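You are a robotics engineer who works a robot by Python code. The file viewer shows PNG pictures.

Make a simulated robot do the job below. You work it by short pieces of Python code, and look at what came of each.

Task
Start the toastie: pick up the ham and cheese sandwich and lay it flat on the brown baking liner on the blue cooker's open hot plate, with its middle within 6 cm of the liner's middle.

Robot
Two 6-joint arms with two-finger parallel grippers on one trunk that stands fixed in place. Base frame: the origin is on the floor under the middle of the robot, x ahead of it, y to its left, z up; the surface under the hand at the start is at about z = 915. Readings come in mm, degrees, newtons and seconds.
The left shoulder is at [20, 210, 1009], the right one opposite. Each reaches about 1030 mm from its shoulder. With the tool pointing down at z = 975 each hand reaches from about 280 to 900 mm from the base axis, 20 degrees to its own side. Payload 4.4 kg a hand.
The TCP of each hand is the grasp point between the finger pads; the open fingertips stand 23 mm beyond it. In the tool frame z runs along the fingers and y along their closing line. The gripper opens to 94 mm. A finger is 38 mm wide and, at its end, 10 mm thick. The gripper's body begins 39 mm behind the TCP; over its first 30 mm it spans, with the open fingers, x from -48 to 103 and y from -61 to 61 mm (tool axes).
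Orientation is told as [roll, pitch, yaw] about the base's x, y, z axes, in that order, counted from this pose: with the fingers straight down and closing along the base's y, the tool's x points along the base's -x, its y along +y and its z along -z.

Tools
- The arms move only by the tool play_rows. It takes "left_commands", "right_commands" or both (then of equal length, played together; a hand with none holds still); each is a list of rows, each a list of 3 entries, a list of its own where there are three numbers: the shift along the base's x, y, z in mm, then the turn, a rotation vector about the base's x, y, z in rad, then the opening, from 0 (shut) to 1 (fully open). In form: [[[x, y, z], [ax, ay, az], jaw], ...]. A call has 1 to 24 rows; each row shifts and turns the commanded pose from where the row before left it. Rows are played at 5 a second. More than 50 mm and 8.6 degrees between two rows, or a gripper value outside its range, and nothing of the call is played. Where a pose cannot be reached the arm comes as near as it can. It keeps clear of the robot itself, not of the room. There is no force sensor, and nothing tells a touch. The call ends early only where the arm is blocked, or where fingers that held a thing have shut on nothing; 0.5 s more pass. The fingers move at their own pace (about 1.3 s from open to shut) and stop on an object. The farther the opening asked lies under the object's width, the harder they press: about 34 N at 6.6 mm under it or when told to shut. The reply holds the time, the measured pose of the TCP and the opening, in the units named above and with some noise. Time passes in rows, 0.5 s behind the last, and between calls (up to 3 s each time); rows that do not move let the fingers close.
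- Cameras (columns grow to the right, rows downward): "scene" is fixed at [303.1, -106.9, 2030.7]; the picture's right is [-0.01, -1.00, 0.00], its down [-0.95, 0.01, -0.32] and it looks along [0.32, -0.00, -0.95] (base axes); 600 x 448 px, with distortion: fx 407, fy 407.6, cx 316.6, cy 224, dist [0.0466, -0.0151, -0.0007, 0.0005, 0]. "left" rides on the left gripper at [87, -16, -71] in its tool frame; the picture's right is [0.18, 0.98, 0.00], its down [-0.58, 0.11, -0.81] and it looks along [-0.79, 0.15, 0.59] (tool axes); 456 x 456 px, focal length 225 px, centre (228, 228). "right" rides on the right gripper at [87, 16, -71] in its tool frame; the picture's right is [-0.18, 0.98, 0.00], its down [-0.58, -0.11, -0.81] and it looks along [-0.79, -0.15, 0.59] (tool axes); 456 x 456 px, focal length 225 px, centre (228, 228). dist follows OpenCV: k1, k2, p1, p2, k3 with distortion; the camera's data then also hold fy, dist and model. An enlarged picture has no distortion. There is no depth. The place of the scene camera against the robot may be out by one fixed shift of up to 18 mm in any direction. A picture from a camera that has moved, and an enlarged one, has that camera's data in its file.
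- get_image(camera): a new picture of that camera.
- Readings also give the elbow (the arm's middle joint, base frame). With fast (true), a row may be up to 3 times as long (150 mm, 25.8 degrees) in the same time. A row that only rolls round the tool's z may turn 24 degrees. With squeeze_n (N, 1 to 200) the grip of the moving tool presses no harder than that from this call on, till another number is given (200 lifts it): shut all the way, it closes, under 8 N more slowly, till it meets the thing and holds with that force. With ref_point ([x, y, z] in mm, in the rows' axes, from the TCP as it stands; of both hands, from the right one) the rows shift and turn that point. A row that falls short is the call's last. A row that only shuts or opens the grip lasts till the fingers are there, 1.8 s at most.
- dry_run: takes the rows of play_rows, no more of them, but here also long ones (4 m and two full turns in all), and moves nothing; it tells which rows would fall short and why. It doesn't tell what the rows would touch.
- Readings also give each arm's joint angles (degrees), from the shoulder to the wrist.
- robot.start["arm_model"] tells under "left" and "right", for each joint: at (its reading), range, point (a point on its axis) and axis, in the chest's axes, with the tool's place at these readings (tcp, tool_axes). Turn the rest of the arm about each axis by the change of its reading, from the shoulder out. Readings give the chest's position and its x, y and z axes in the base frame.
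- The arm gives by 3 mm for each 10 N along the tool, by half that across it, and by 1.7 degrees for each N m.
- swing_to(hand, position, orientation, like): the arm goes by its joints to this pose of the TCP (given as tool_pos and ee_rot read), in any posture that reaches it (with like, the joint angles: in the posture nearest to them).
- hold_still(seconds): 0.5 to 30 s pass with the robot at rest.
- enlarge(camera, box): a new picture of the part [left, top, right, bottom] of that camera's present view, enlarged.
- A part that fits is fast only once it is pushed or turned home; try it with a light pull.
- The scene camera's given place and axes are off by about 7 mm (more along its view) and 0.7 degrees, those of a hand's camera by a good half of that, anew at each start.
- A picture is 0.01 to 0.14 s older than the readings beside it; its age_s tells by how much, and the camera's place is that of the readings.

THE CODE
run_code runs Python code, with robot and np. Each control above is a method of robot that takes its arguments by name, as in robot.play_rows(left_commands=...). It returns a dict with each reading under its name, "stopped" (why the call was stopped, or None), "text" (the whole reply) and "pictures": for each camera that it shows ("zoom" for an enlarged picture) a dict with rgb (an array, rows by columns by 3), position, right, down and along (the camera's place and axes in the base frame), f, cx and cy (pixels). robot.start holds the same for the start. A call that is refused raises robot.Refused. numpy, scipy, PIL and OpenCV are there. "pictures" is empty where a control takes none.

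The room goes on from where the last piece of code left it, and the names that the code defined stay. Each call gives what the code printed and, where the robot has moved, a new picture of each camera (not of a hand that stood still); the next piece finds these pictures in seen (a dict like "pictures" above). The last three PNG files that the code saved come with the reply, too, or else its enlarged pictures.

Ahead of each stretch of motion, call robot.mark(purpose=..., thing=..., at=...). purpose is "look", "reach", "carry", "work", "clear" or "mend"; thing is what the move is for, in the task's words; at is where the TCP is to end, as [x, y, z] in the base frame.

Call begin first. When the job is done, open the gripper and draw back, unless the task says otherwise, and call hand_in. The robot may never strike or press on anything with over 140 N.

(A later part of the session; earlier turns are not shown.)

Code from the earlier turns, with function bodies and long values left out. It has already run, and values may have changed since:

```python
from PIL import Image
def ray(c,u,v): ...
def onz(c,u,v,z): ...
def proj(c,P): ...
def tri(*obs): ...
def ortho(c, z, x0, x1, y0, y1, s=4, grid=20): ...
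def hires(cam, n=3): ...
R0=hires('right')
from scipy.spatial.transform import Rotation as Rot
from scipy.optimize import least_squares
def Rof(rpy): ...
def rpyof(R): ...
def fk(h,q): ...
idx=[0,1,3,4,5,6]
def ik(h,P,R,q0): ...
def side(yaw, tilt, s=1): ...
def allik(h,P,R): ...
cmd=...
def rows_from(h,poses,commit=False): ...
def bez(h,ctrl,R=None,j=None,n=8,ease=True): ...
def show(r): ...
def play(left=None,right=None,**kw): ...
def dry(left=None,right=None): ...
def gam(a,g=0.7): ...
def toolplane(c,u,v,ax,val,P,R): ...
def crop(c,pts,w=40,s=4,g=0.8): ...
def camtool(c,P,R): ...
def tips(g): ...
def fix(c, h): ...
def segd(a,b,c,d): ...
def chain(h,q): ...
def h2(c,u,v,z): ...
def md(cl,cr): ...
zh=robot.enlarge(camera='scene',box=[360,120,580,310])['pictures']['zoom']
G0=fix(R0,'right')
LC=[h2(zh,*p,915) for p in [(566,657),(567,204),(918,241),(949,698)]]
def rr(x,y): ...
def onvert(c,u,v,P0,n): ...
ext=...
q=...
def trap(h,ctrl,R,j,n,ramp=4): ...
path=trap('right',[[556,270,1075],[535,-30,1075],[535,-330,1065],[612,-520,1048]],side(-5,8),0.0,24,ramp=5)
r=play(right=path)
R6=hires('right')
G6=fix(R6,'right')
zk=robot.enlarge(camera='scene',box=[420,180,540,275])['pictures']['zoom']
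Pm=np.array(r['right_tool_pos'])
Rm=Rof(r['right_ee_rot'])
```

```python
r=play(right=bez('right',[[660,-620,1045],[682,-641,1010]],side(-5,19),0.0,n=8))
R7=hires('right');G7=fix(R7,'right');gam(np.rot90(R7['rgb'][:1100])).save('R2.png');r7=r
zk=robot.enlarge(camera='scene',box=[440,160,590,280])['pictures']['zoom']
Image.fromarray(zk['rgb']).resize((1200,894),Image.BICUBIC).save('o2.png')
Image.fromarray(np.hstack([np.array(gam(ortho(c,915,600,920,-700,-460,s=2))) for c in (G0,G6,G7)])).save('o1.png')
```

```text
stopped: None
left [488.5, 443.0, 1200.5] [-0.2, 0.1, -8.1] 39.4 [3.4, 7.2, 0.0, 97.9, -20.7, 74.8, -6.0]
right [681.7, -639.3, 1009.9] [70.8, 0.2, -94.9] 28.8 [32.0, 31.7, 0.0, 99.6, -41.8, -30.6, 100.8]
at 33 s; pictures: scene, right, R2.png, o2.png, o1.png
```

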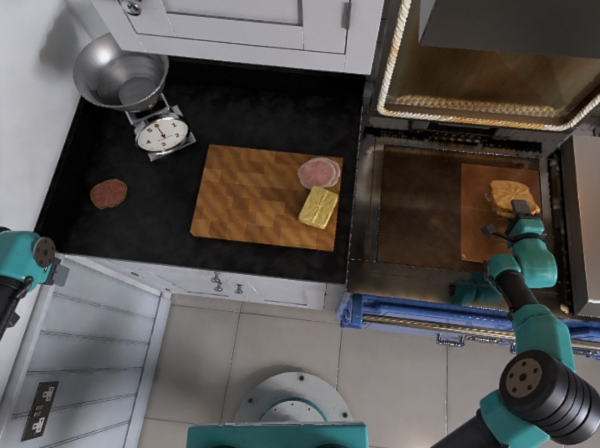

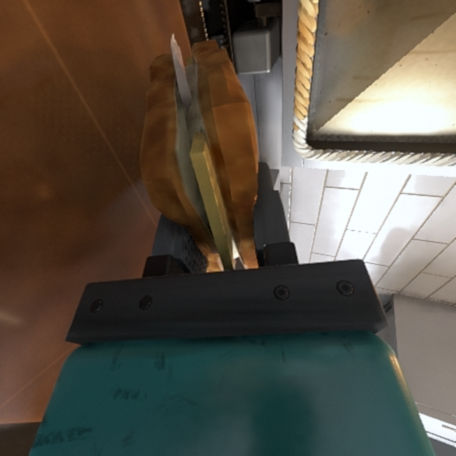

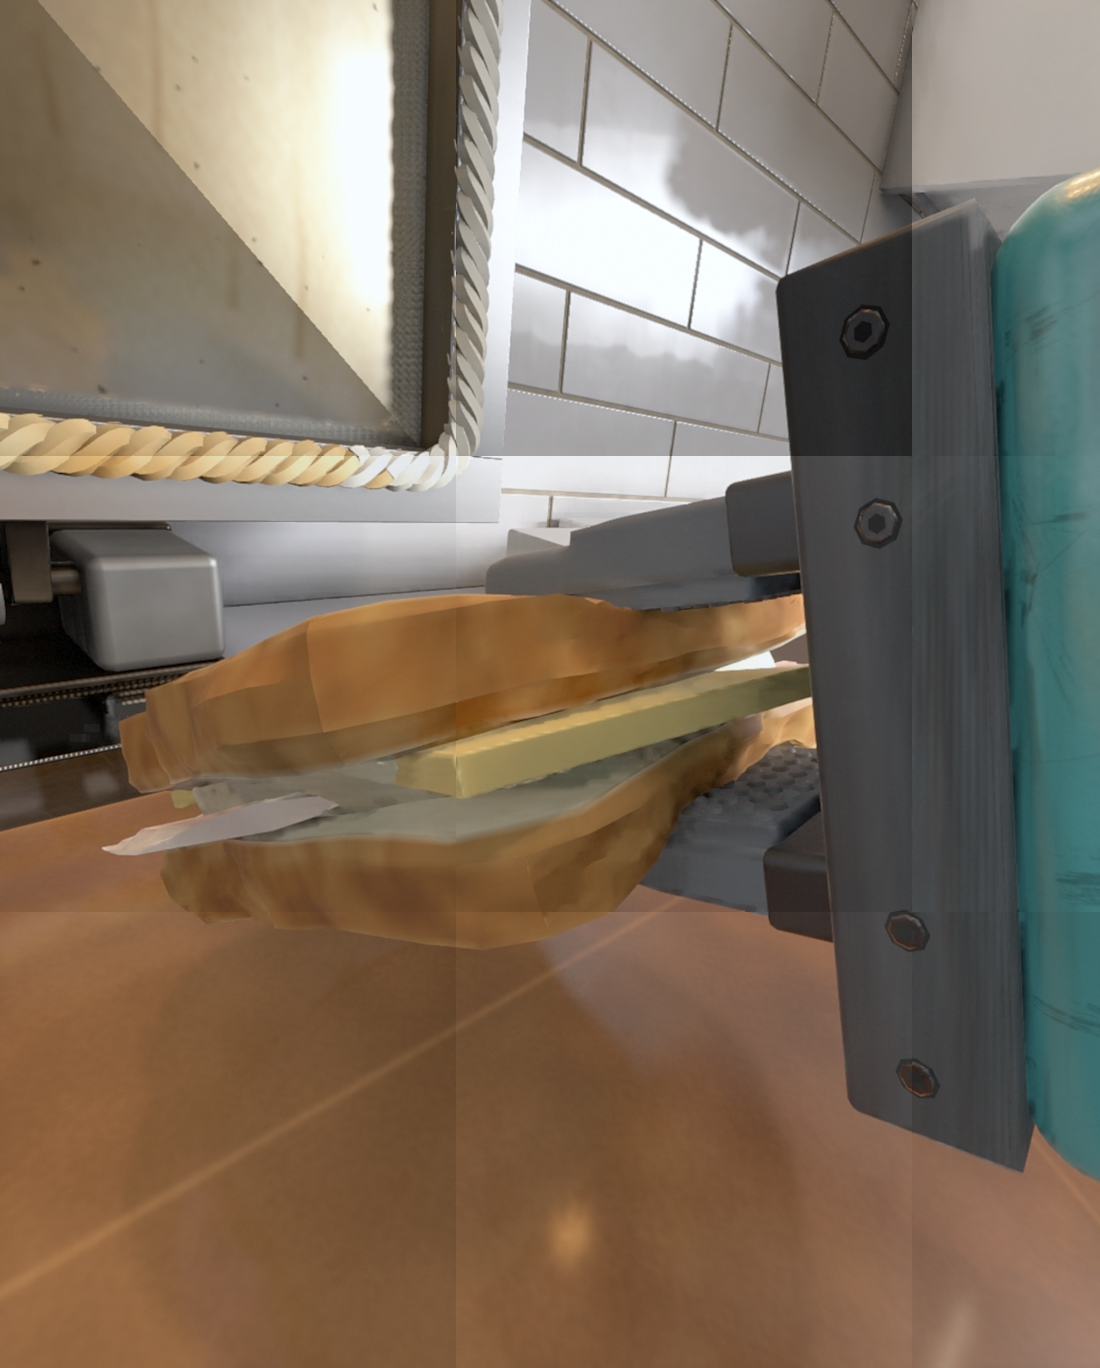

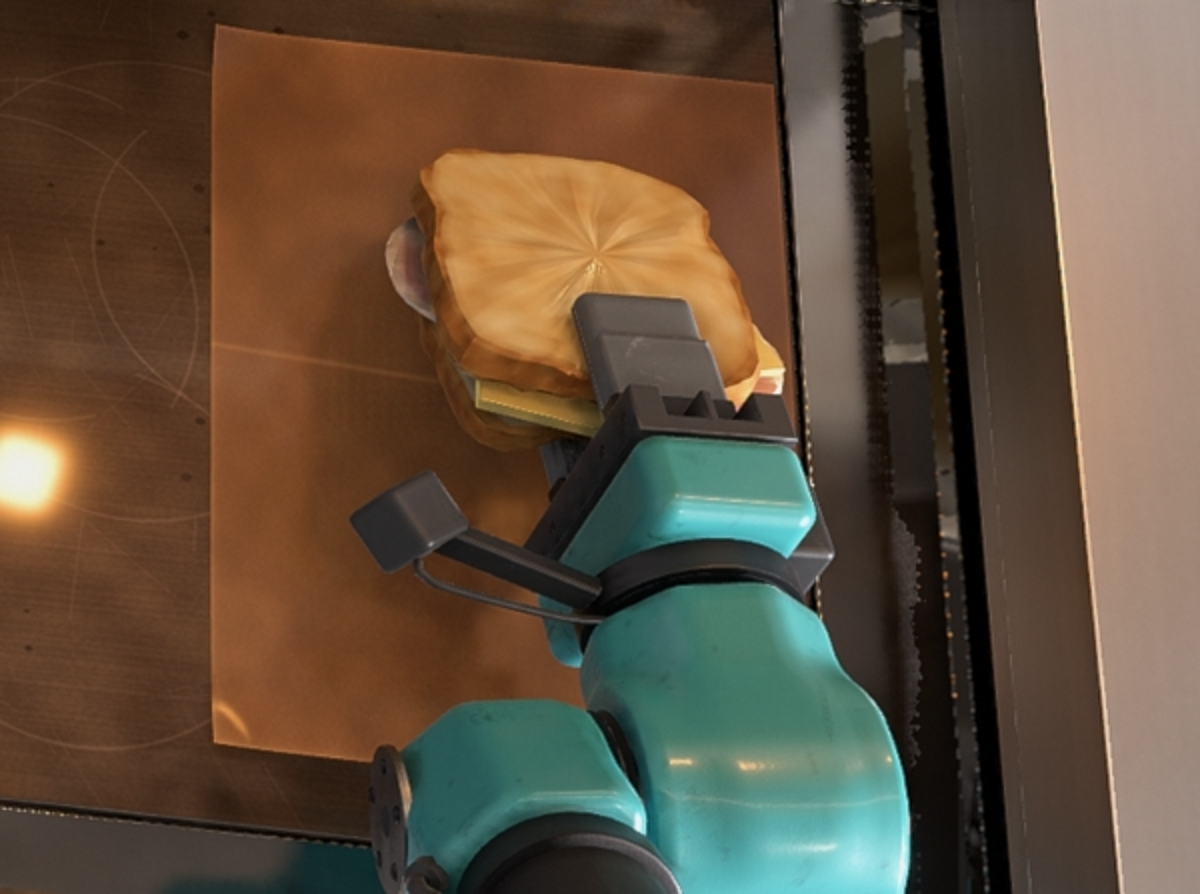

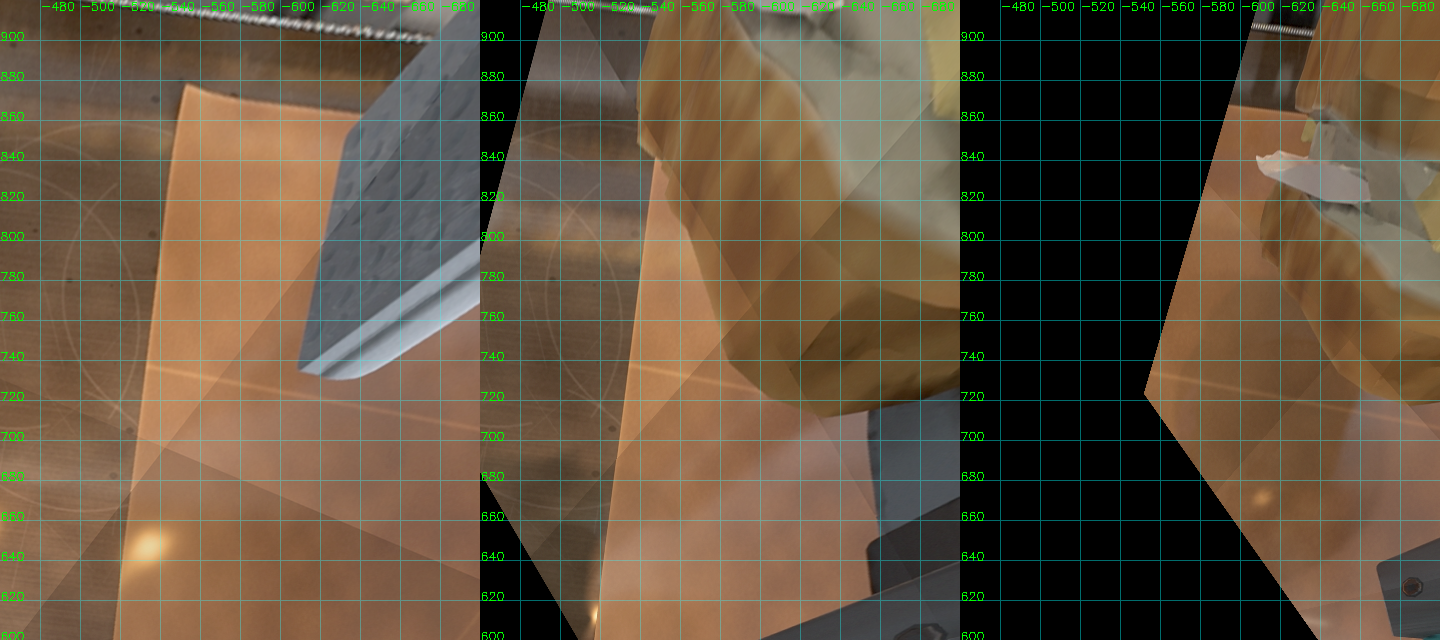

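```python
robot.mark(purpose='carry',thing='ham and cheese sandwich',at=[681,-641,975])
path=[(np.array(p,float),side(-5,t),0.0) for p,t in [([686,-641.4,1007],20.5),([691,-641.8,1002],22.5),([693,-642,995],24),([689,-641.7,987],24),([684,-641.3,980],24),([681,-641,975],24)]]
r=play(right=path)
R8=hires('right');G8=fix(R8,'right');gam(np.rot90(R8['rgb'][:1100])).save('R2.png')
Image.fromarray(np.hstack([np.array(gam(ortho(c,915,600,920,-760,-520,s=2))) for c in (G0,G7,G8)])).save('o1.png')
```

```text
stopped: None
left [488.5, 443.0, 1200.5] [-0.2, 0.1, -8.0] 39.4 [3.4, 7.2, 0.0, 97.9, -20.7, 74.8, -6.0]
right [680.6, -640.4, 976.1] [66.2, -0.1, -94.8] 28.8 [32.4, 33.6, 0.0, 99.2, -42.2, -27.4, 100.2]
at 35 s; pictures: scene, right, R2.png, o1.png
```

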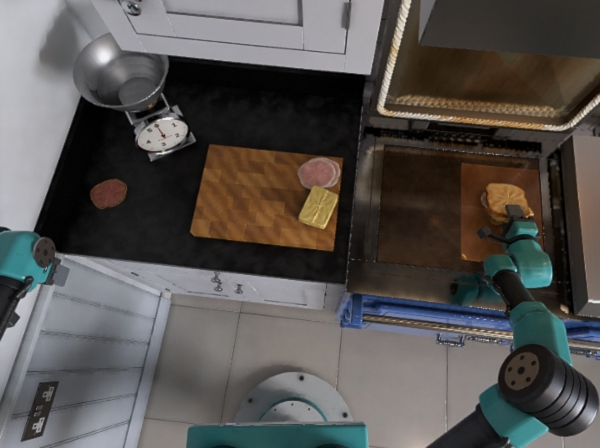

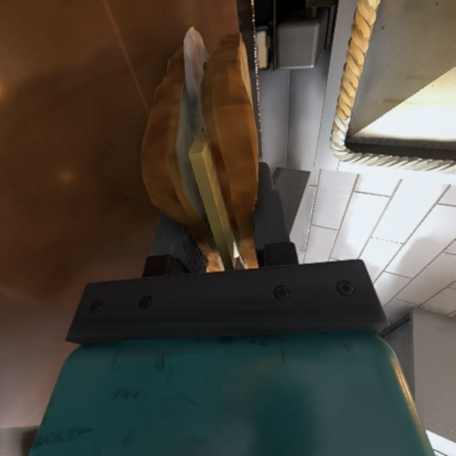

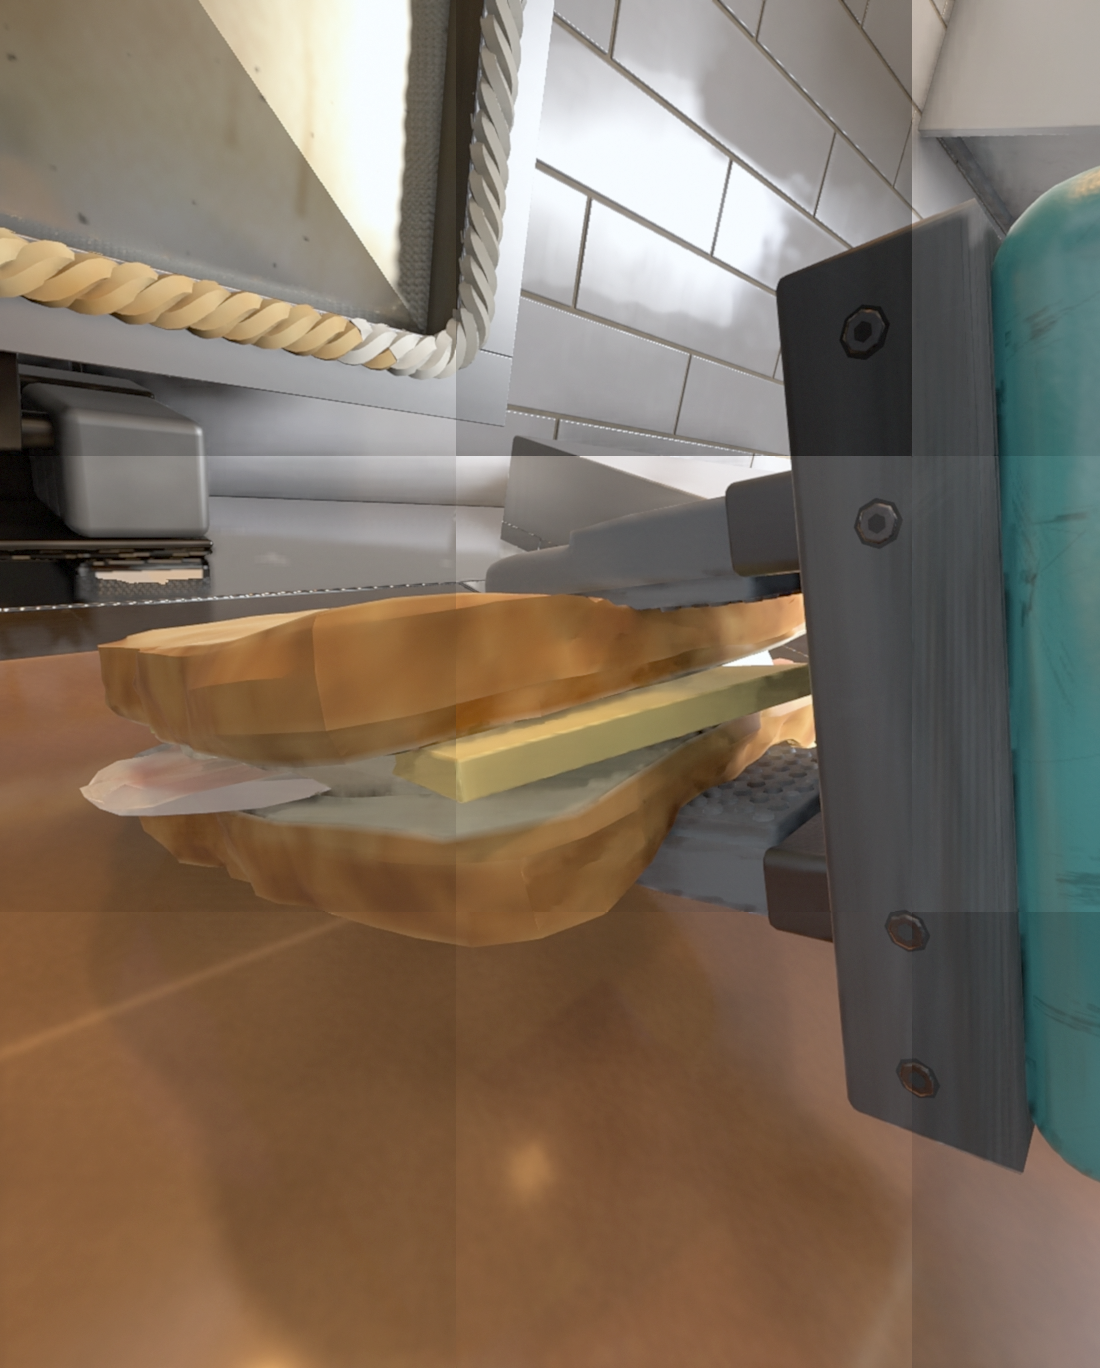

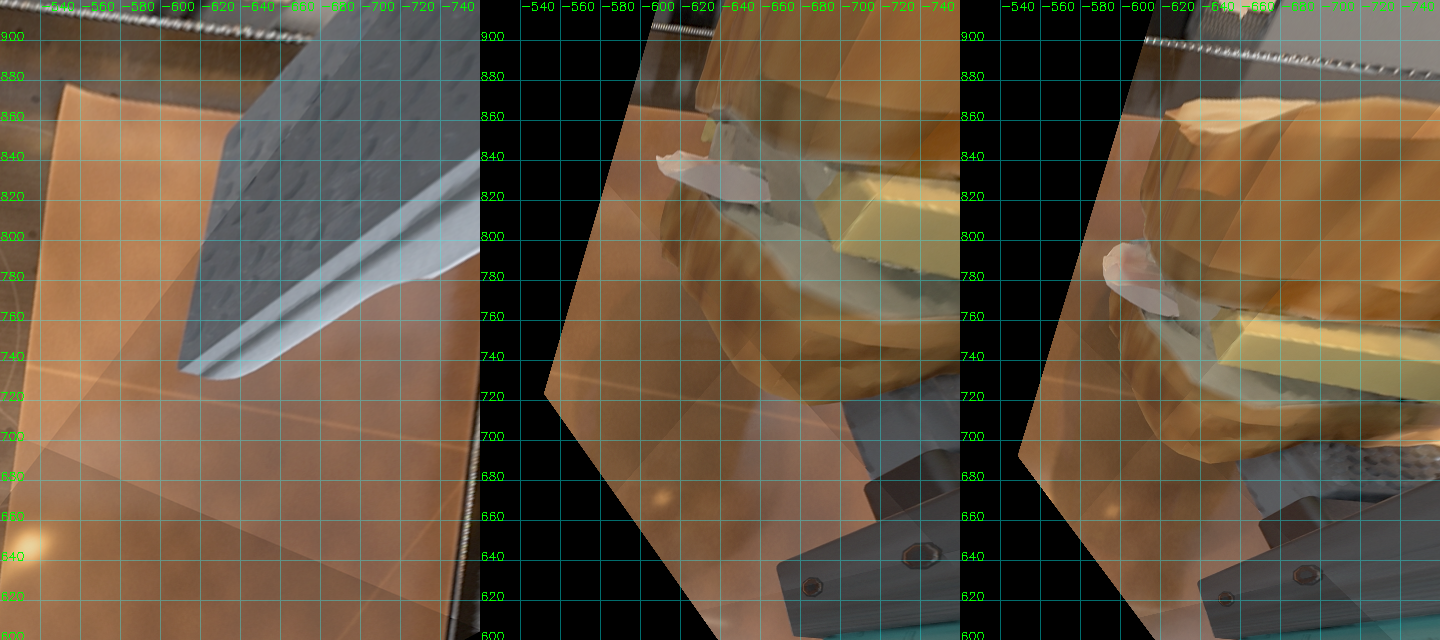

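```python
def byTip(x,z,t,g=80):
    R=side(-5,t);T=np.array([x,-641+(681.7-x)*np.tan(np.radians(5)),z]);return T-R@np.array([0,-g/2-10,23]),R
path=[]
for x,z,t,j in [(681.7,920,24,0.45),(681.7,920,24,0.6),(681.5,920,24.5,0.73),(681,920,25.5,0.85),(679,920,27.5,0.85),(674,920,30.5,0.85),(667,920,33.5,0.85),(658,920,35.5,0.85),(648,920,36,0.85),(638,920,36,0.85),(629,920,36,0.85),(622,921,36,0.85)]:
    P,R=byTip(x,z,t);path.append((P,R,j))
robot.mark(purpose='clear',thing='ham and cheese sandwich',at=[float(round(a)) for a in path[-1][0]])
r=play(right=path)
R9=hires('right');G9=fix(R9,'right');gam(np.rot90(R9['rgb'][:1100])).save('R2.png')
zk=robot.enlarge(camera='scene',box=[440,160,590,280])['pictures']['zoom']
Image.fromarray(zk['rgb']).resize((1200,894),Image.BICUBIC).save('o2.png')
```

```text
stopped: None
left [488.5, 443.0, 1200.5] [-0.2, 0.1, -8.1] 39.4 [3.4, 7.2, 0.0, 97.9, -20.7, 74.8, -6.0]
right [632.7, -636.0, 975.5] [53.9, -0.1, -94.9] 80.1 [33.7, 28.4, 0.0, 104.9, -52.0, -16.5, 108.8]
at 38 s; pictures: scene, right, R2.png, o2.png
```

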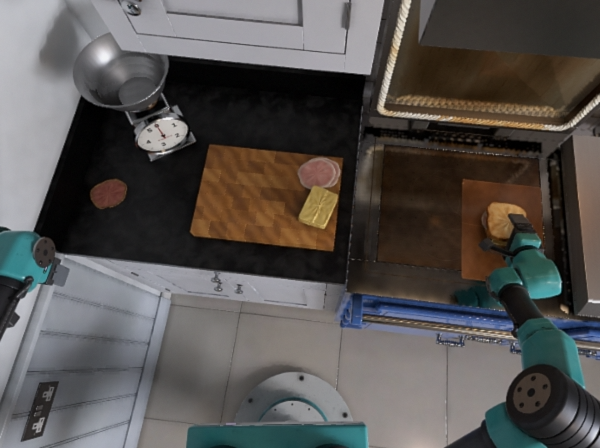

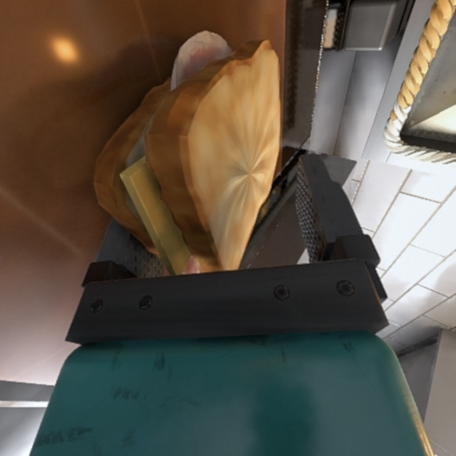

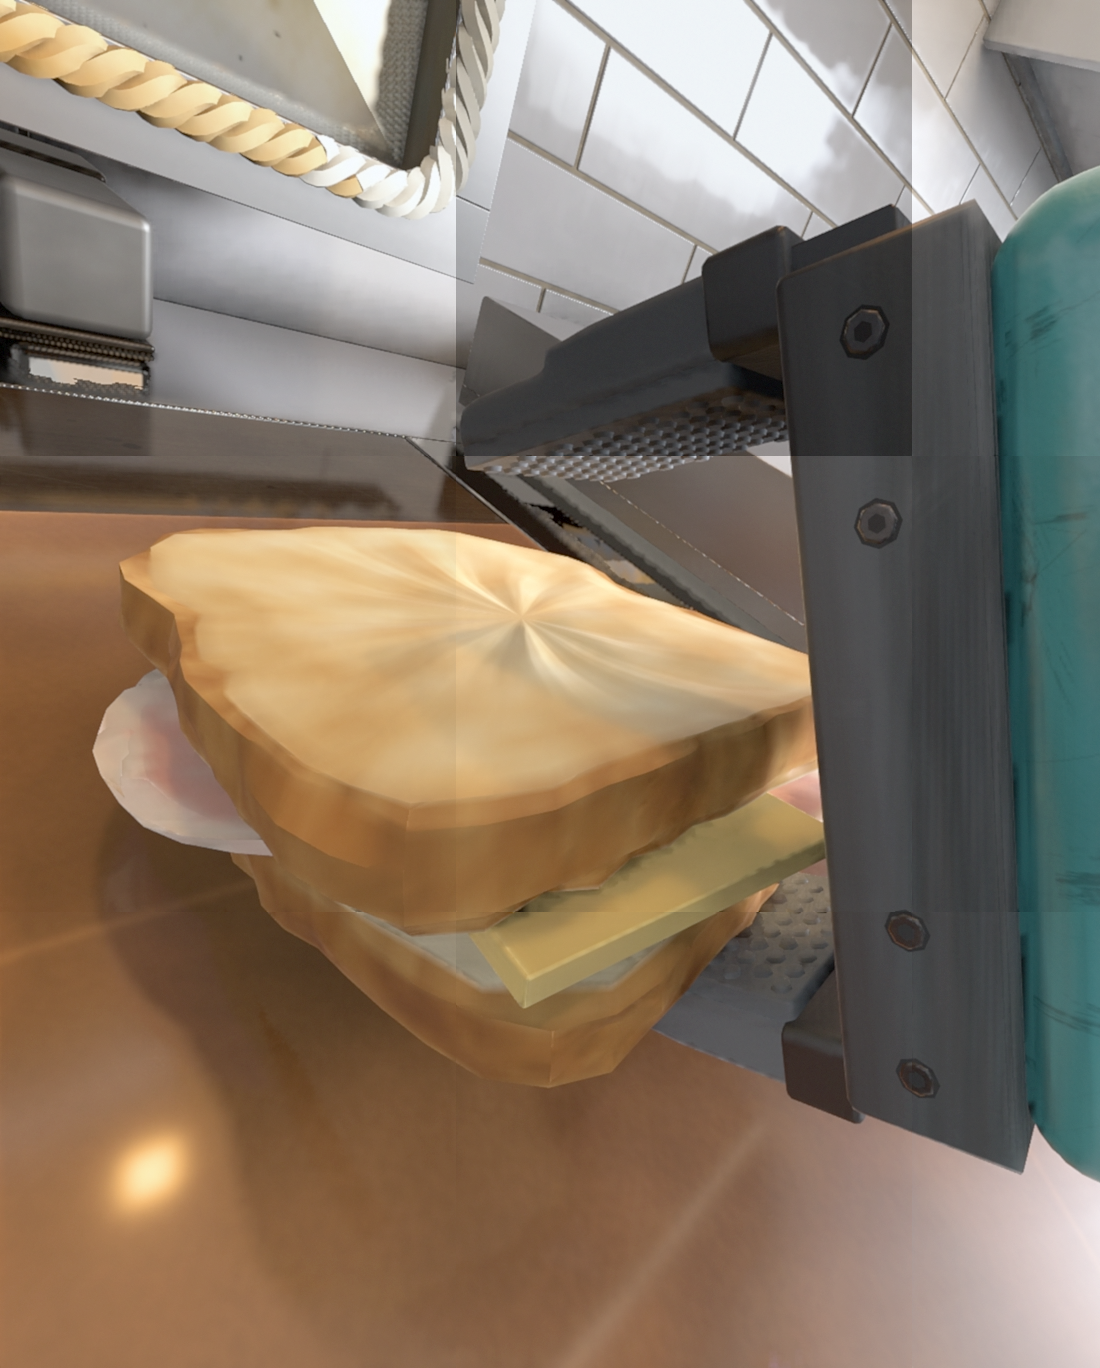

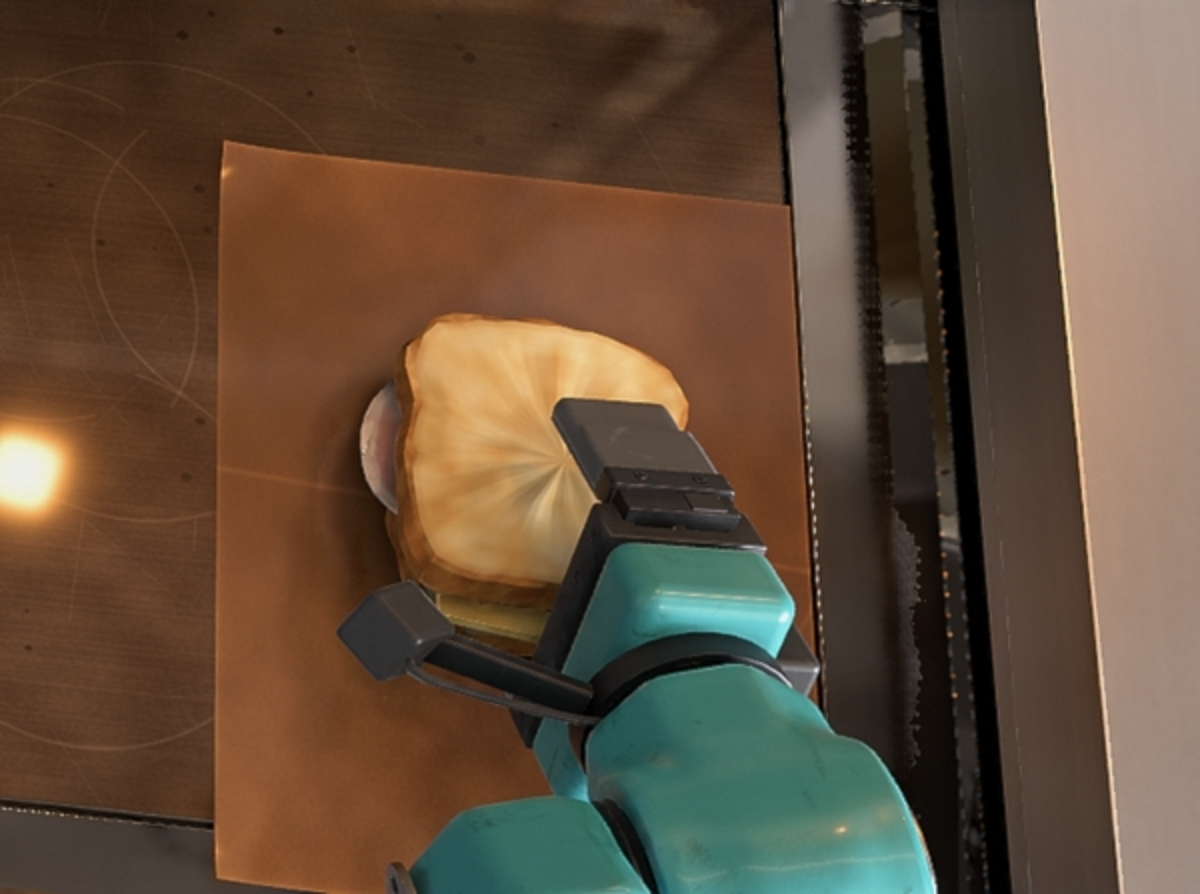

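```python
old=[h2(zk,*p,915) for p in [(216,25),(773,85),(214,742),(212,343)]];new=[h2(zk,*p,915) for p in [(223,141),(789,206),(216,878),(219,466)]]
for a,b in zip(old,new):print(a,b,b-a)
def byTip(x,y,z,t,yaw=-5,g=80):
    R=side(yaw,t);return np.array([x,y,z])-R@np.array([0,-g/2-10,23]),R
for yaw in (-5,0,5):
    q=np.array(r['right_joint angles'])
    for x,t in [(650,36),(675,36),(678,42),(678,48),(676,54),(672,60),(665,64),(645,64),(630,64)]:
        P,R=byTip(x,-641,921,t,yaw,94);q,e=ik('right',P,R,q);print(yaw,x,t,P,q,round(e,1))
```

```text
[ 869.6 -555.6  915. ] [ 817.9 -551.7  915. ] [-51.7   3.9   0. ]
[ 839.4 -776.9  915. ] [ 786.2 -773.3  915. ] [-53.2   3.6   0. ]
[ 571.1 -516.2  915. ] [ 519.6 -510.3  915. ] [-51.5   5.9   0. ]
[ 731.3 -536.1  915. ] [ 680.3 -532.2  915. ] [-50.9   3.9   0. ]
-5 650 36 [ 664.8 -642.3  980.6] [ 32.9  30.8   0.   99.7 -58.  -14.5 115.6] 0.0
-5 675 36 [ 689.8 -642.3  980.6] [ 32.   33.1   0.   95.9 -61.5 -13.1 119.8] 0.0
-5 678 42 [ 699.  -642.8  978.7] [ 34.3  34.1   0.   93.  -94.7 -10.2 151.5] 0.0
-5 678 48 [ 704.9 -643.4  976.2] [  35.8   35.1    0.    90.4 -116.6  -10.4  172. ] 12.2
-5 676 54 [ 708.5 -643.8  973.1] [  35.5   35.3    0.    91.  -117.    -8.6  172. ] 31.6
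-5 672 60 [ 709.7 -644.3  969.4] [  35.4   35.5    0.    91.8 -117.4   -6.9  172. ] 50.4
-5 665 64 [ 706.  -644.6  966.7] [  35.5   35.2    0.    93.  -117.7   -5.9  172. ] 61.9
-5 645 64 [ 686.  -644.6  966.7] [  36.4   33.5    0.    95.5 -118.5   -6.2  172. ] 57.8
-5 630 64 [ 671.  -644.6  966.7] [  37.2   32.2    0.    97.4 -119.    -6.6  172. ] 54.7
0 650 36 [ 664.9 -641.   980.6] [ 35.3  31.1   0.   99.5 -74.  -18.4 126.7] 0.0
0 675 36 [ 689.9 -641.   980.6] [ 34.5  33.4   0.   95.6 -78.  -17.4 131.5] 0.0
0 678 42 [ 699.  -641.   978.7] [  36.2   34.6    0.    91.2 -107.2  -15.4  159.3] 0.0
0 678 48 [ 705.  -641.   976.2] [  36.8   35.5    0.    89.  -120.9  -15.1  172. ] 12.8
0 676 54 [ 708.6 -641.   973.1] [  36.5   35.7    0.    89.6 -121.6  -13.3  172. ] 32.0
0 672 60 [ 709.9 -641.   969.4] [  36.4   35.7    0.    90.5 -122.4  -11.5  172. ] 50.6
0 665 64 [ 706.1 -641.   966.7] [  36.5   35.4    0.    91.7 -122.9  -10.4  172. ] 62.1
0 645 64 [ 686.1 -641.   966.7] [  37.5   33.7    0.    94.2 -123.7  -10.8  172. ] 57.8
0 630 64 [ 671.1 -641.   966.7] [  38.2   32.5    0.    96.1 -124.3  -11.   172. ] 54.7
5 650 36 [ 664.8 -639.7  980.6] [ 37.5  31.6   0.   98.3 -86.7 -22.5 134.8] 0.0
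5 675 36 [ 689.8 -639.7  980.6] [ 36.6  34.    0.   94.1 -90.7 -21.8 139.7] 0.0
5 678 42 [ 699.  -639.2  978.7] [  37.6   35.3    0.    89.1 -114.8  -20.5  162.9] 0.0
5 678 48 [ 704.9 -638.6  976.2] [  37.7   36.     0.    87.1 -125.1  -19.9  172. ] 12.7
5 676 54 [ 708.5 -638.2  973.1] [  37.5   36.1    0.    87.8 -126.2  -18.1  172. ] 31.7
5 672 60 [ 709.7 -637.7  969.4] [  37.3   36.1    0.    88.7 -127.3  -16.3  172. ] 50.1
5 665 64 [ 706.  -637.4  966.7] [  37.5   35.8    0.    89.9 -128.1  -15.3  172. ] 61.4
5 645 64 [ 686.  -637.4  966.7] [  38.4   34.1    0.    92.5 -128.9  -15.5  172. ] 57.1
5 630 64 [ 671.  -637.4  966.7] [  39.2   32.8    0.    94.3 -129.5  -15.7  172. ] 53.9
at 38 s; pictures: none, as the robot has not moved
```

```python
def jac(h,q):
    P0,R0_,_=fk(h,q);J=[]
    for i in idx:
        qq=np.array(q,float);qq[i]+=0.01;P,R,_=fk(h,qq)
        J.append(np.r_[(P-P0)/300,Rot.from_matrix(R@R0_.T).as_rotvec()]/np.radians(0.01))
    return np.array(J).T
for yw in (-9,-13,-17,-22):
    q=np.array(r['right_joint angles']);path=[]
    for x,t,a in [(635,36,0.2),(655,36,0.6),(672,37,0.9),(678,41,1),(678,46,1),(678,51,1),(676,56,1),(672,60,0.8),(660,62,0.6),(640,62,0.6)]:
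        P,R=byTip(x,-641,922,t,-5+(yw+5)*a,94);q,e=ik('right',P,R,q);path.append((P,R,1.0))
        print(yw,x,t,q,round(e,1),'det %.2f'%np.linalg.det(jac('right',q)))
    dry(right=path)
```

```text
-9 635 36 [ 33.1  29.4   0.  101.8 -53.9 -14.8 111.9] 0.0 det -1.12
-9 655 36 [ 31.4  31.2   0.   98.5 -49.5 -12.3 109.8] 0.0 det -1.00
-9 672 37 [ 30.2  32.8   0.   95.2 -49.   -9.3 110.8] 0.0 det -0.82
-9 678 41 [ 31.1  33.7   0.   93.8 -68.7  -6.  130.2] 0.0 det -0.54
-9 678 46 [  35.    34.6    0.    91.2 -113.1   -7.3  172. ] 4.9 det -0.35
-9 678 51 [  34.7   35.     0.    91.4 -113.2   -5.8  172. ] 21.5 det -0.26
-9 676 56 [  34.5   35.3    0.    91.9 -113.3   -4.4  172. ] 37.7 det -0.16
-9 672 60 [  34.7   35.3    0.    92.5 -114.2   -4.1  172. ] 50.1 det -0.13
-9 660 62 [  35.3   34.4    0.    94.  -115.4   -4.4  172. ] 54.3 det -0.15
-9 640 62 [  36.3   32.7    0.    96.6 -116.1   -4.9  172. ] 50.2 det -0.18
right hand would fall short: row 6, 7, 8, 9 (row 6: joint 6 at its end (1 is at the shoulder); short by 5.0 mm and 5.0 degrees; another posture of the arm reaches the last pose)
-13 635 36 [ 32.7  29.4   0.  101.7 -50.9 -14.2 109.8] 0.0 det -1.09
-13 655 36 [ 30.1  31.2   0.   97.5 -39.  -10.4 101.6] 0.0 det -0.87
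-13 672 37 [ 28.1  33.    0.   92.5 -27.5  -5.7  93. ] 0.0 det -0.54
-13 678 41 [ 27.3  34.2   0.   89.2 -29.1   0.6  95.6] 0.0 det -0.13
-13 678 46 [ 26.2  35.6   0.   83.4 -18.   10.1  85. ] 0.0 det 0.58
-13 678 51 [ 25.7  37.    0.   79.3 -18.1  17.7  85.2] 0.0 det 1.08
-13 676 56 [ 25.2  38.5   0.   75.4 -18.   25.1  85.2] 0.0 det 1.53
-13 672 60 [ 25.1  39.6   0.   72.  -16.2  31.4  82. ] 0.0 det 1.89
-13 660 62 [ 25.4  39.1   0.   72.5 -15.   33.5  79.4] 0.0 det 2.02
-13 640 62 [ 26.1  36.8   0.   76.9 -15.2  31.3  79.2] 0.0 det 1.93
every row is in reach
-17 635 36 [ 32.2  29.4   0.  101.5 -47.9 -13.6 107.6] 0.0 det -1.06
-17 655 36 [ 28.9  31.3   0.   95.9 -26.5  -8.4  91.4] 0.0 det -0.71
-17 672 37 [27.  33.5  0.  86.3  6.4 -0.6 61.9] 3.1 det -0.00
-17 678 41 [ 27.1  34.4   0.   87.7 -23.5   2.1  92.7] 9.5 det -0.00
-17 678 46 [ 29.2  34.5   0.   91.5 -68.2   3.6 136.3] 0.0 det 0.11
-17 678 51 [ 25.7  36.6   0.   82.3 -30.3  15.5 100.3] 0.0 det 0.88
-17 676 56 [ 25.1  38.2   0.   77.2 -24.9  23.7  95. ] 0.0 det 1.42
-17 672 60 [ 25.   39.5   0.   73.1 -19.9  30.4  88.2] 0.0 det 1.82
-17 660 62 [ 25.3  39.    0.   73.2 -17.4  32.7  83.6] 0.0 det 1.97
-17 640 62 [ 26.   36.6   0.   77.6 -17.7  30.5  83.6] 0.0 det 1.87
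right hand would fall short: row 3, 4, 5 (row 3: the arm can't take that pose from this posture; short by 6.0 mm and 1.0 degrees; another posture of the arm reaches the last pose)
-22 635 36 [ 31.7  29.4   0.  101.2 -44.  -12.9 104.6] 0.0 det -1.01
-22 655 36 [27.7 31.6  0.  92.2 -4.9 -5.2 72.5] 0.0 det -0.38
-22 672 37 [27.5 33.7  0.  84.7 22.7 -2.  47.9] 12.8 det -0.00
-22 678 41 [  32.3   33.9    0.    92.6 -102.4    3.2  172. ] 17.2 det 0.30
-22 678 46 [  32.    34.4    0.    92.6 -102.     4.4  172. ] 0.3 det 0.38
-22 678 51 [ 26.3  36.2   0.   85.7 -48.1  13.9 121.4] 0.0 det 0.75
-22 676 56 [ 25.2  38.    0.   79.3 -34.   22.6 107.9] 0.0 det 1.32
-22 672 60 [ 24.9  39.3   0.   74.4 -24.8  29.4  96.1] 0.0 det 1.74
-22 660 62 [ 25.2  38.8   0.   74.1 -20.5  32.   89.1] 0.0 det 1.91
-22 640 62 [ 26.   36.5   0.   78.5 -21.   29.7  89.3] 0.0 det 1.81
right hand would fall short: row 3, 4, 5, 6 (row 3: the arm can't take that pose from this posture; short by 16.0 mm and 5.0 degrees; another posture of the arm reaches the last pose)
at 38 s; pictures: scene
```

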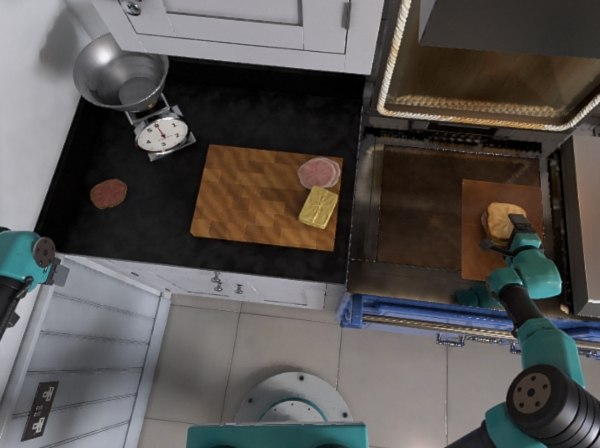

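```python
def ikfree(x,z,t,g,q5,q0):
    def pose(yw): return byTip(x,-641+(681.7-x)*0.0875-50*(np.tan(np.radians(yw))+0.0875),z,t,yw,g)
    def f(v):
        q=np.array([v[0],v[1],0,v[2],q5,v[3],v[4]]);P,R=pose(v[5]);p,r_,_=fk('right',q)
        return np.r_[p-P,200*Rot.from_matrix(r_@R.T).as_rotvec()]
    s=least_squares(f,[q0[0],q0[1],q0[3],q0[5],q0[6],-8]);v=s.x
    return np.array([v[0],v[1],0,v[2],q5,v[3],v[4]]),v[5],pose(v[5])
q=np.array(r['right_joint angles']);path=[]
print('model check',fk('right',q)[0],rpyof(fk('right',q)[1]))
for x,z,t,g,j,q5 in [(627,921.5,36,85,0.85,-49),(635,922,36.5,90,0.9,-45),(644,922.5,37.5,94,0.95,-41),(652,923,39,94,1,-37),(659,923,41,94,1,-35),(664,923,43.5,94,1,-35),(667,923,46.5,94,1,-33),(668,922.5,50,94,1,-27),(668,922,53.5,94,1,-20),(667,921,57,94,1,-13),(666,920.5,60,94,1,-7)]:
    q,yw,(P,R)=ikfree(x,z,t,g,q5,q);path.append((P,R,j));print(x,t,round(yw,1),P,q,'det %.2f'%np.linalg.det(jac('right',q)))
dry(right=path)
```

```text
model check [ 632.8 -636.4  973.3] [ 53.8  -0.  -94.9]
627 36 -6.0 [ 639.2 -636.6  977.5] [ 32.8  28.6   0.  103.8 -49.  -15.3 107.2] det -1.14
635 36.5 -7.6 [ 649.1 -636.5  979.9] [ 31.5  29.2   0.  101.9 -45.  -12.9 105.2] det -1.01
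644 37.5 -9.1 [ 660.2 -636.7  981.7] [ 30.1  30.    0.   99.5 -41.   -9.7 103.1] det -0.82
652 39 -10.5 [ 669.7 -636.8  981.8] [ 29.   30.9   0.   97.  -37.   -6.2 100.8] det -0.59
659 41 -11.5 [ 678.6 -637.2  981.1] [ 28.   31.9   0.   94.4 -35.   -2.4 100. ] det -0.34
664 43.5 -12.6 [ 686.  -637.6  980.2] [ 27.3  32.8   0.   92.1 -35.    1.8 101.2] det -0.06
667 46.5 -13.9 [ 691.8 -637.9  978.9] [ 26.4  33.7   0.   89.4 -33.    6.8 100.5] det 0.29
668 50 -14.3 [ 696.  -638.6  976.8] [ 25.6  34.9   0.   85.5 -27.   13.   95.2] det 0.73
668 53.5 -12.9 [ 699.3 -639.9  974.4] [ 25.3  36.2   0.   80.9 -20.   19.6  87.3] det 1.19
667 57 -8.9 [ 701.8 -641.7  971.3] [ 25.3  37.8   0.   75.7 -13.   26.8  77.1] det 1.67
666 60 -2.5 [ 703.8 -643.5  968.9] [25.8 39.6  0.  70.2 -7.  34.3 65.8] det 2.10
every row is in reach
at 38 s; pictures: scene
```

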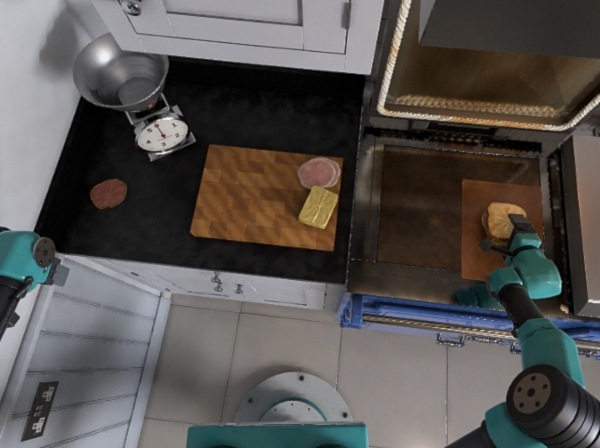

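```python
q=np.array(r['right_joint angles']);path=[];ok=True
for (x,z,t,g,j),yw in zip([(627,921.5,36,85,0.85),(635,922,36.5,90,0.9),(644,922.5,37.5,94,0.95),(652,923,39,94,1),(659,923,41,94,1),(664,923,43.5,94,1),(667,923,46.5,94,1),(668,922.5,50,94,1),(668,922,53.5,94,1),(667,921,57,94,1),(666,920.5,60,94,1)],[-6,-7.6,-9.1,-10.5,-11.5,-12.5,-12.6,-11.6,-10,-8,-6]):
    P,R=byTip(x,-641+(681.7-x)*0.0875-50*(np.tan(np.radians(yw))+0.0875),z,t,yw,g);q0=q;q,e=ik('right',P,R,q);path.append((P,R,j));print(q,round(e,1));ok&=np.abs(q-q0).max()<20
d=robot.dry_run(right_commands=rows_from('right',path))['text'];print(d,ok)
if ok and 'every row' in d:
    robot.mark(purpose='mend',thing='brown baking liner',at=[float(round(a)) for a in path[-1][0]])
    r=play(right=path)
    R10=hires('right');gam(np.rot90(R10['rgb'][:1100])).save('R2.png')
    zk=robot.enlarge(camera='scene',box=[440,160,590,280])['pictures']['zoom']
    Image.fromarray(zk['rgb']).resize((1200,894),Image.BICUBIC).save('o2.png')
```

```text
[ 32.8  28.6   0.  103.8 -49.2 -15.3 107.4] 0.0
[ 31.5  29.2   0.  101.9 -44.8 -12.9 105. ] 0.0
[ 30.1  30.    0.   99.5 -41.   -9.7 103.1] 0.0
[ 28.9  30.9   0.   97.  -36.8  -6.2 100.6] 0.0
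[ 28.1  31.9   0.   94.5 -35.6  -2.4 100.5] 0.0
[ 27.6  32.7   0.   92.9 -39.9   1.  105.9] 0.0
[ 26.1  34.1   0.   86.7 -20.6   8.9  87.4] 0.0
[ 25.7  35.3   0.   82.6 -16.   15.3  82.2] 0.0
[ 25.5  36.6   0.   78.7 -13.3  21.4  78.3] 0.0
[ 25.5  37.9   0.   75.1 -11.6  27.3  75. ] 0.0
[ 25.4  39.2   0.   72.  -10.7  32.3  72.4] 0.0
every row is in reach True
stopped: None
left [488.5, 443.0, 1200.5] [-0.2, 0.1, -8.1] 39.4 [3.4, 7.2, 0.0, 97.9, -20.7, 74.8, -6.0]
right [704.2, -642.5, 968.4] [30.1, 0.0, -96.1] 93.9 [25.3, 39.2, 0.0, 72.4, -11.0, 31.8, 72.8]
at 41 s; pictures: scene, right, R2.png, o2.png
```

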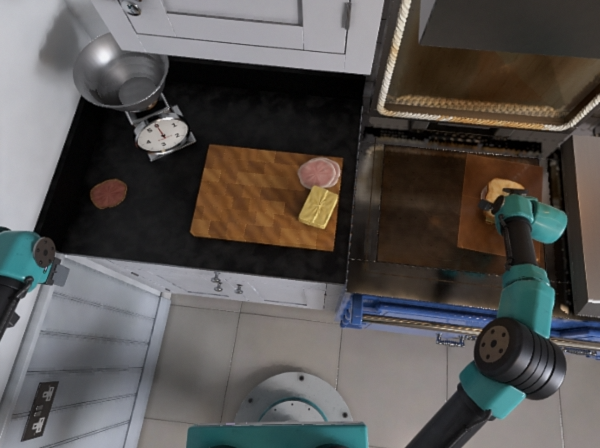

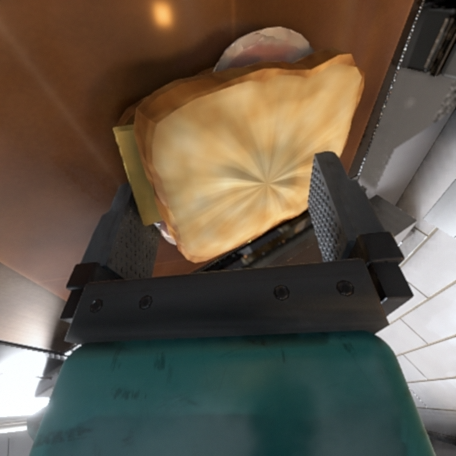

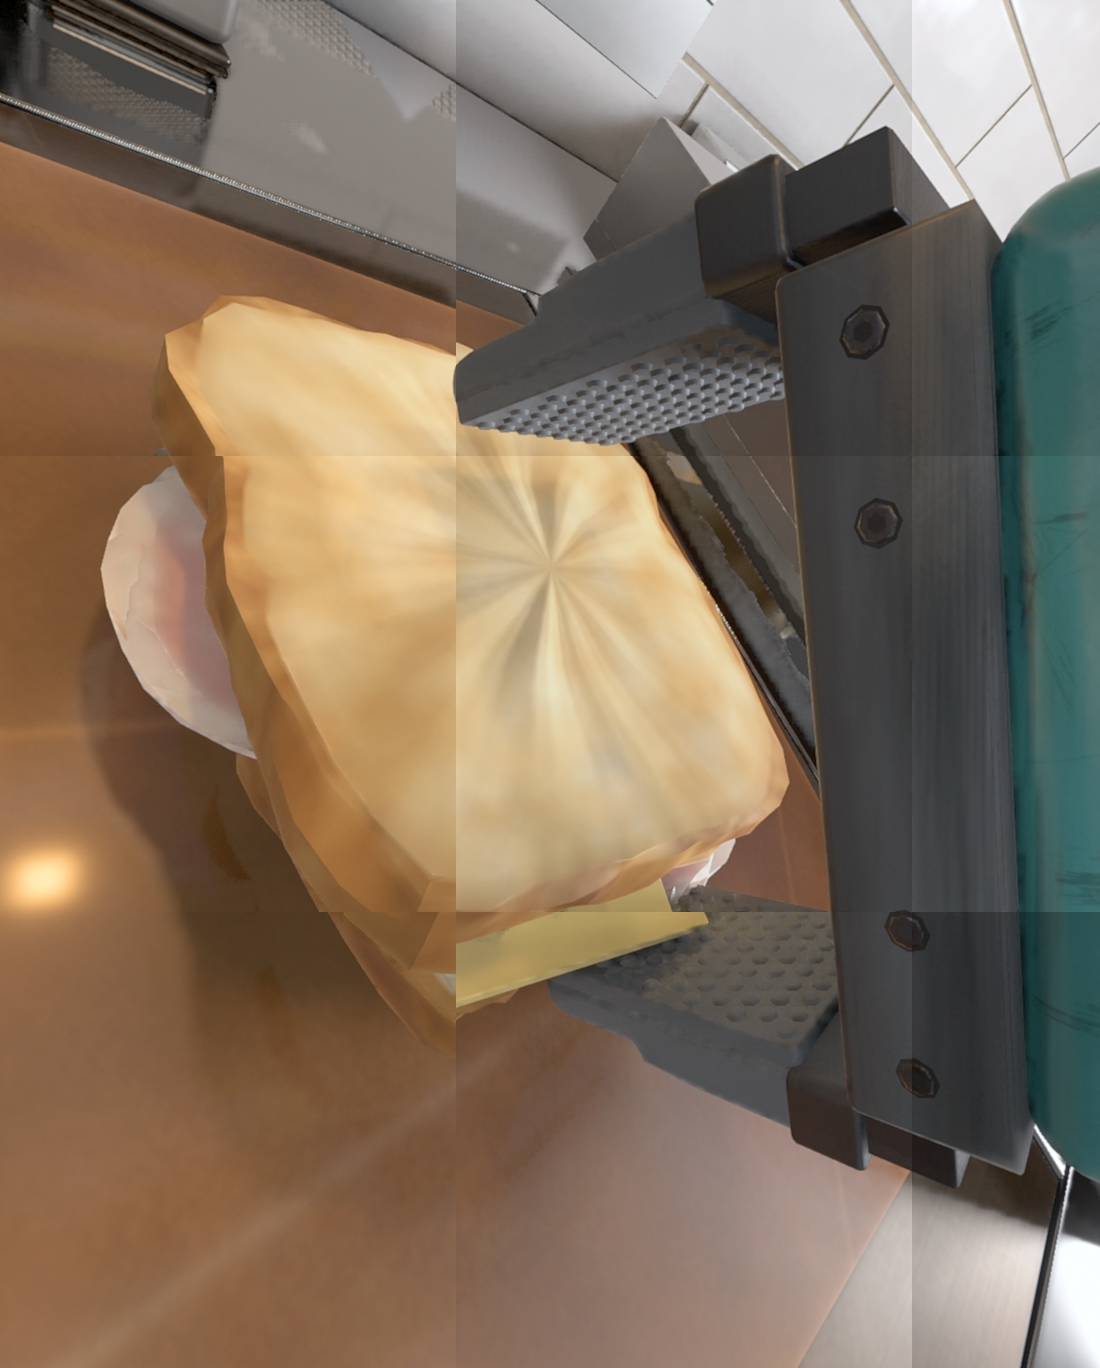

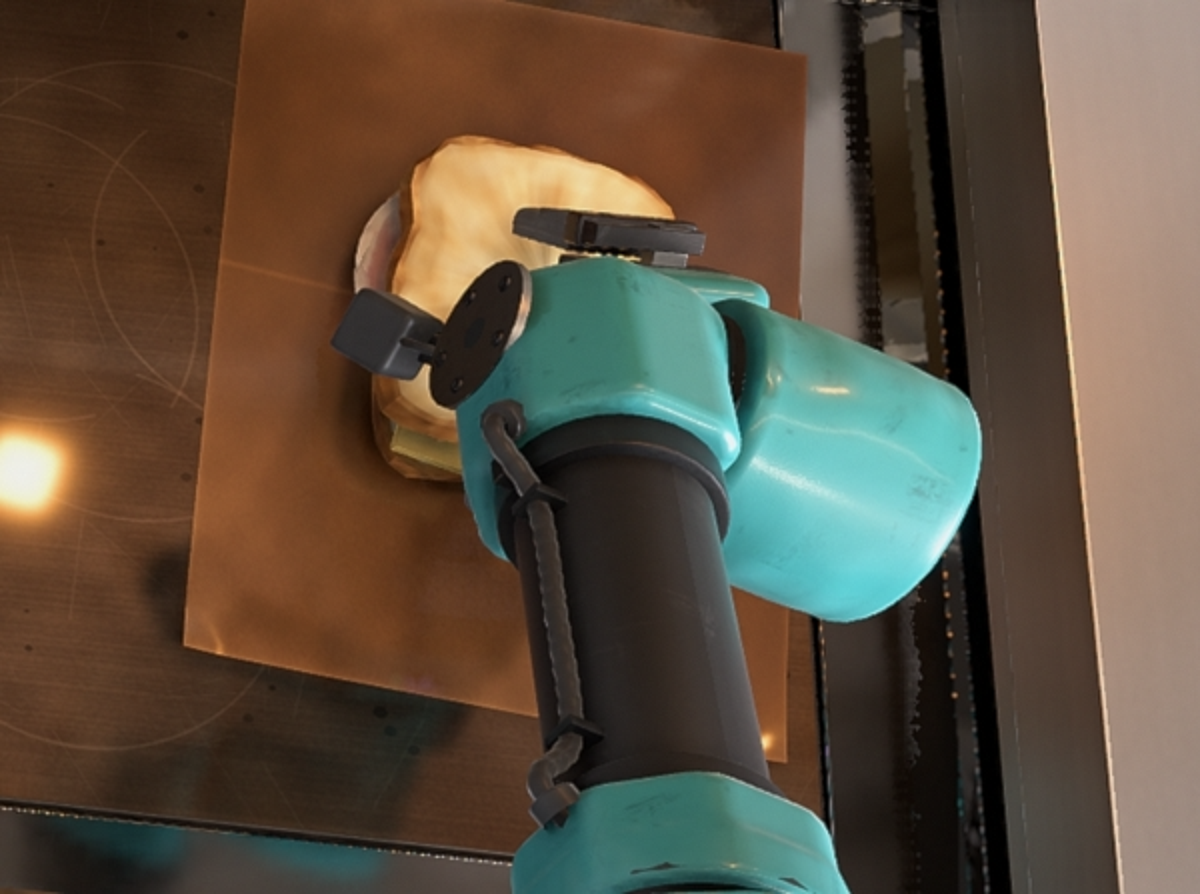

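```python
R11=hires('right');G11=fix(R11,'right');gam(np.rot90(R11['rgb'][:1100])).save('R2.png')
zm=robot.enlarge(camera='scene',box=[360,120,580,310])['pictures']['zoom']
Image.fromarray(zm['rgb']).resize((1200,894),Image.BICUBIC).save('o2.png')
a,b=h2(zk,183,646,915),h2(zk,807,55,915);print(a,b,(a+b)/2,(a+b)/2-np.mean(LC,0))
```

```text
[ 608.5 -509.3  915. ] [ 852.6 -793.2  915. ] [ 730.5 -651.2  915. ] [24.7 -4.9  0. ]
at 41 s; pictures: R2.png, o2.png
```

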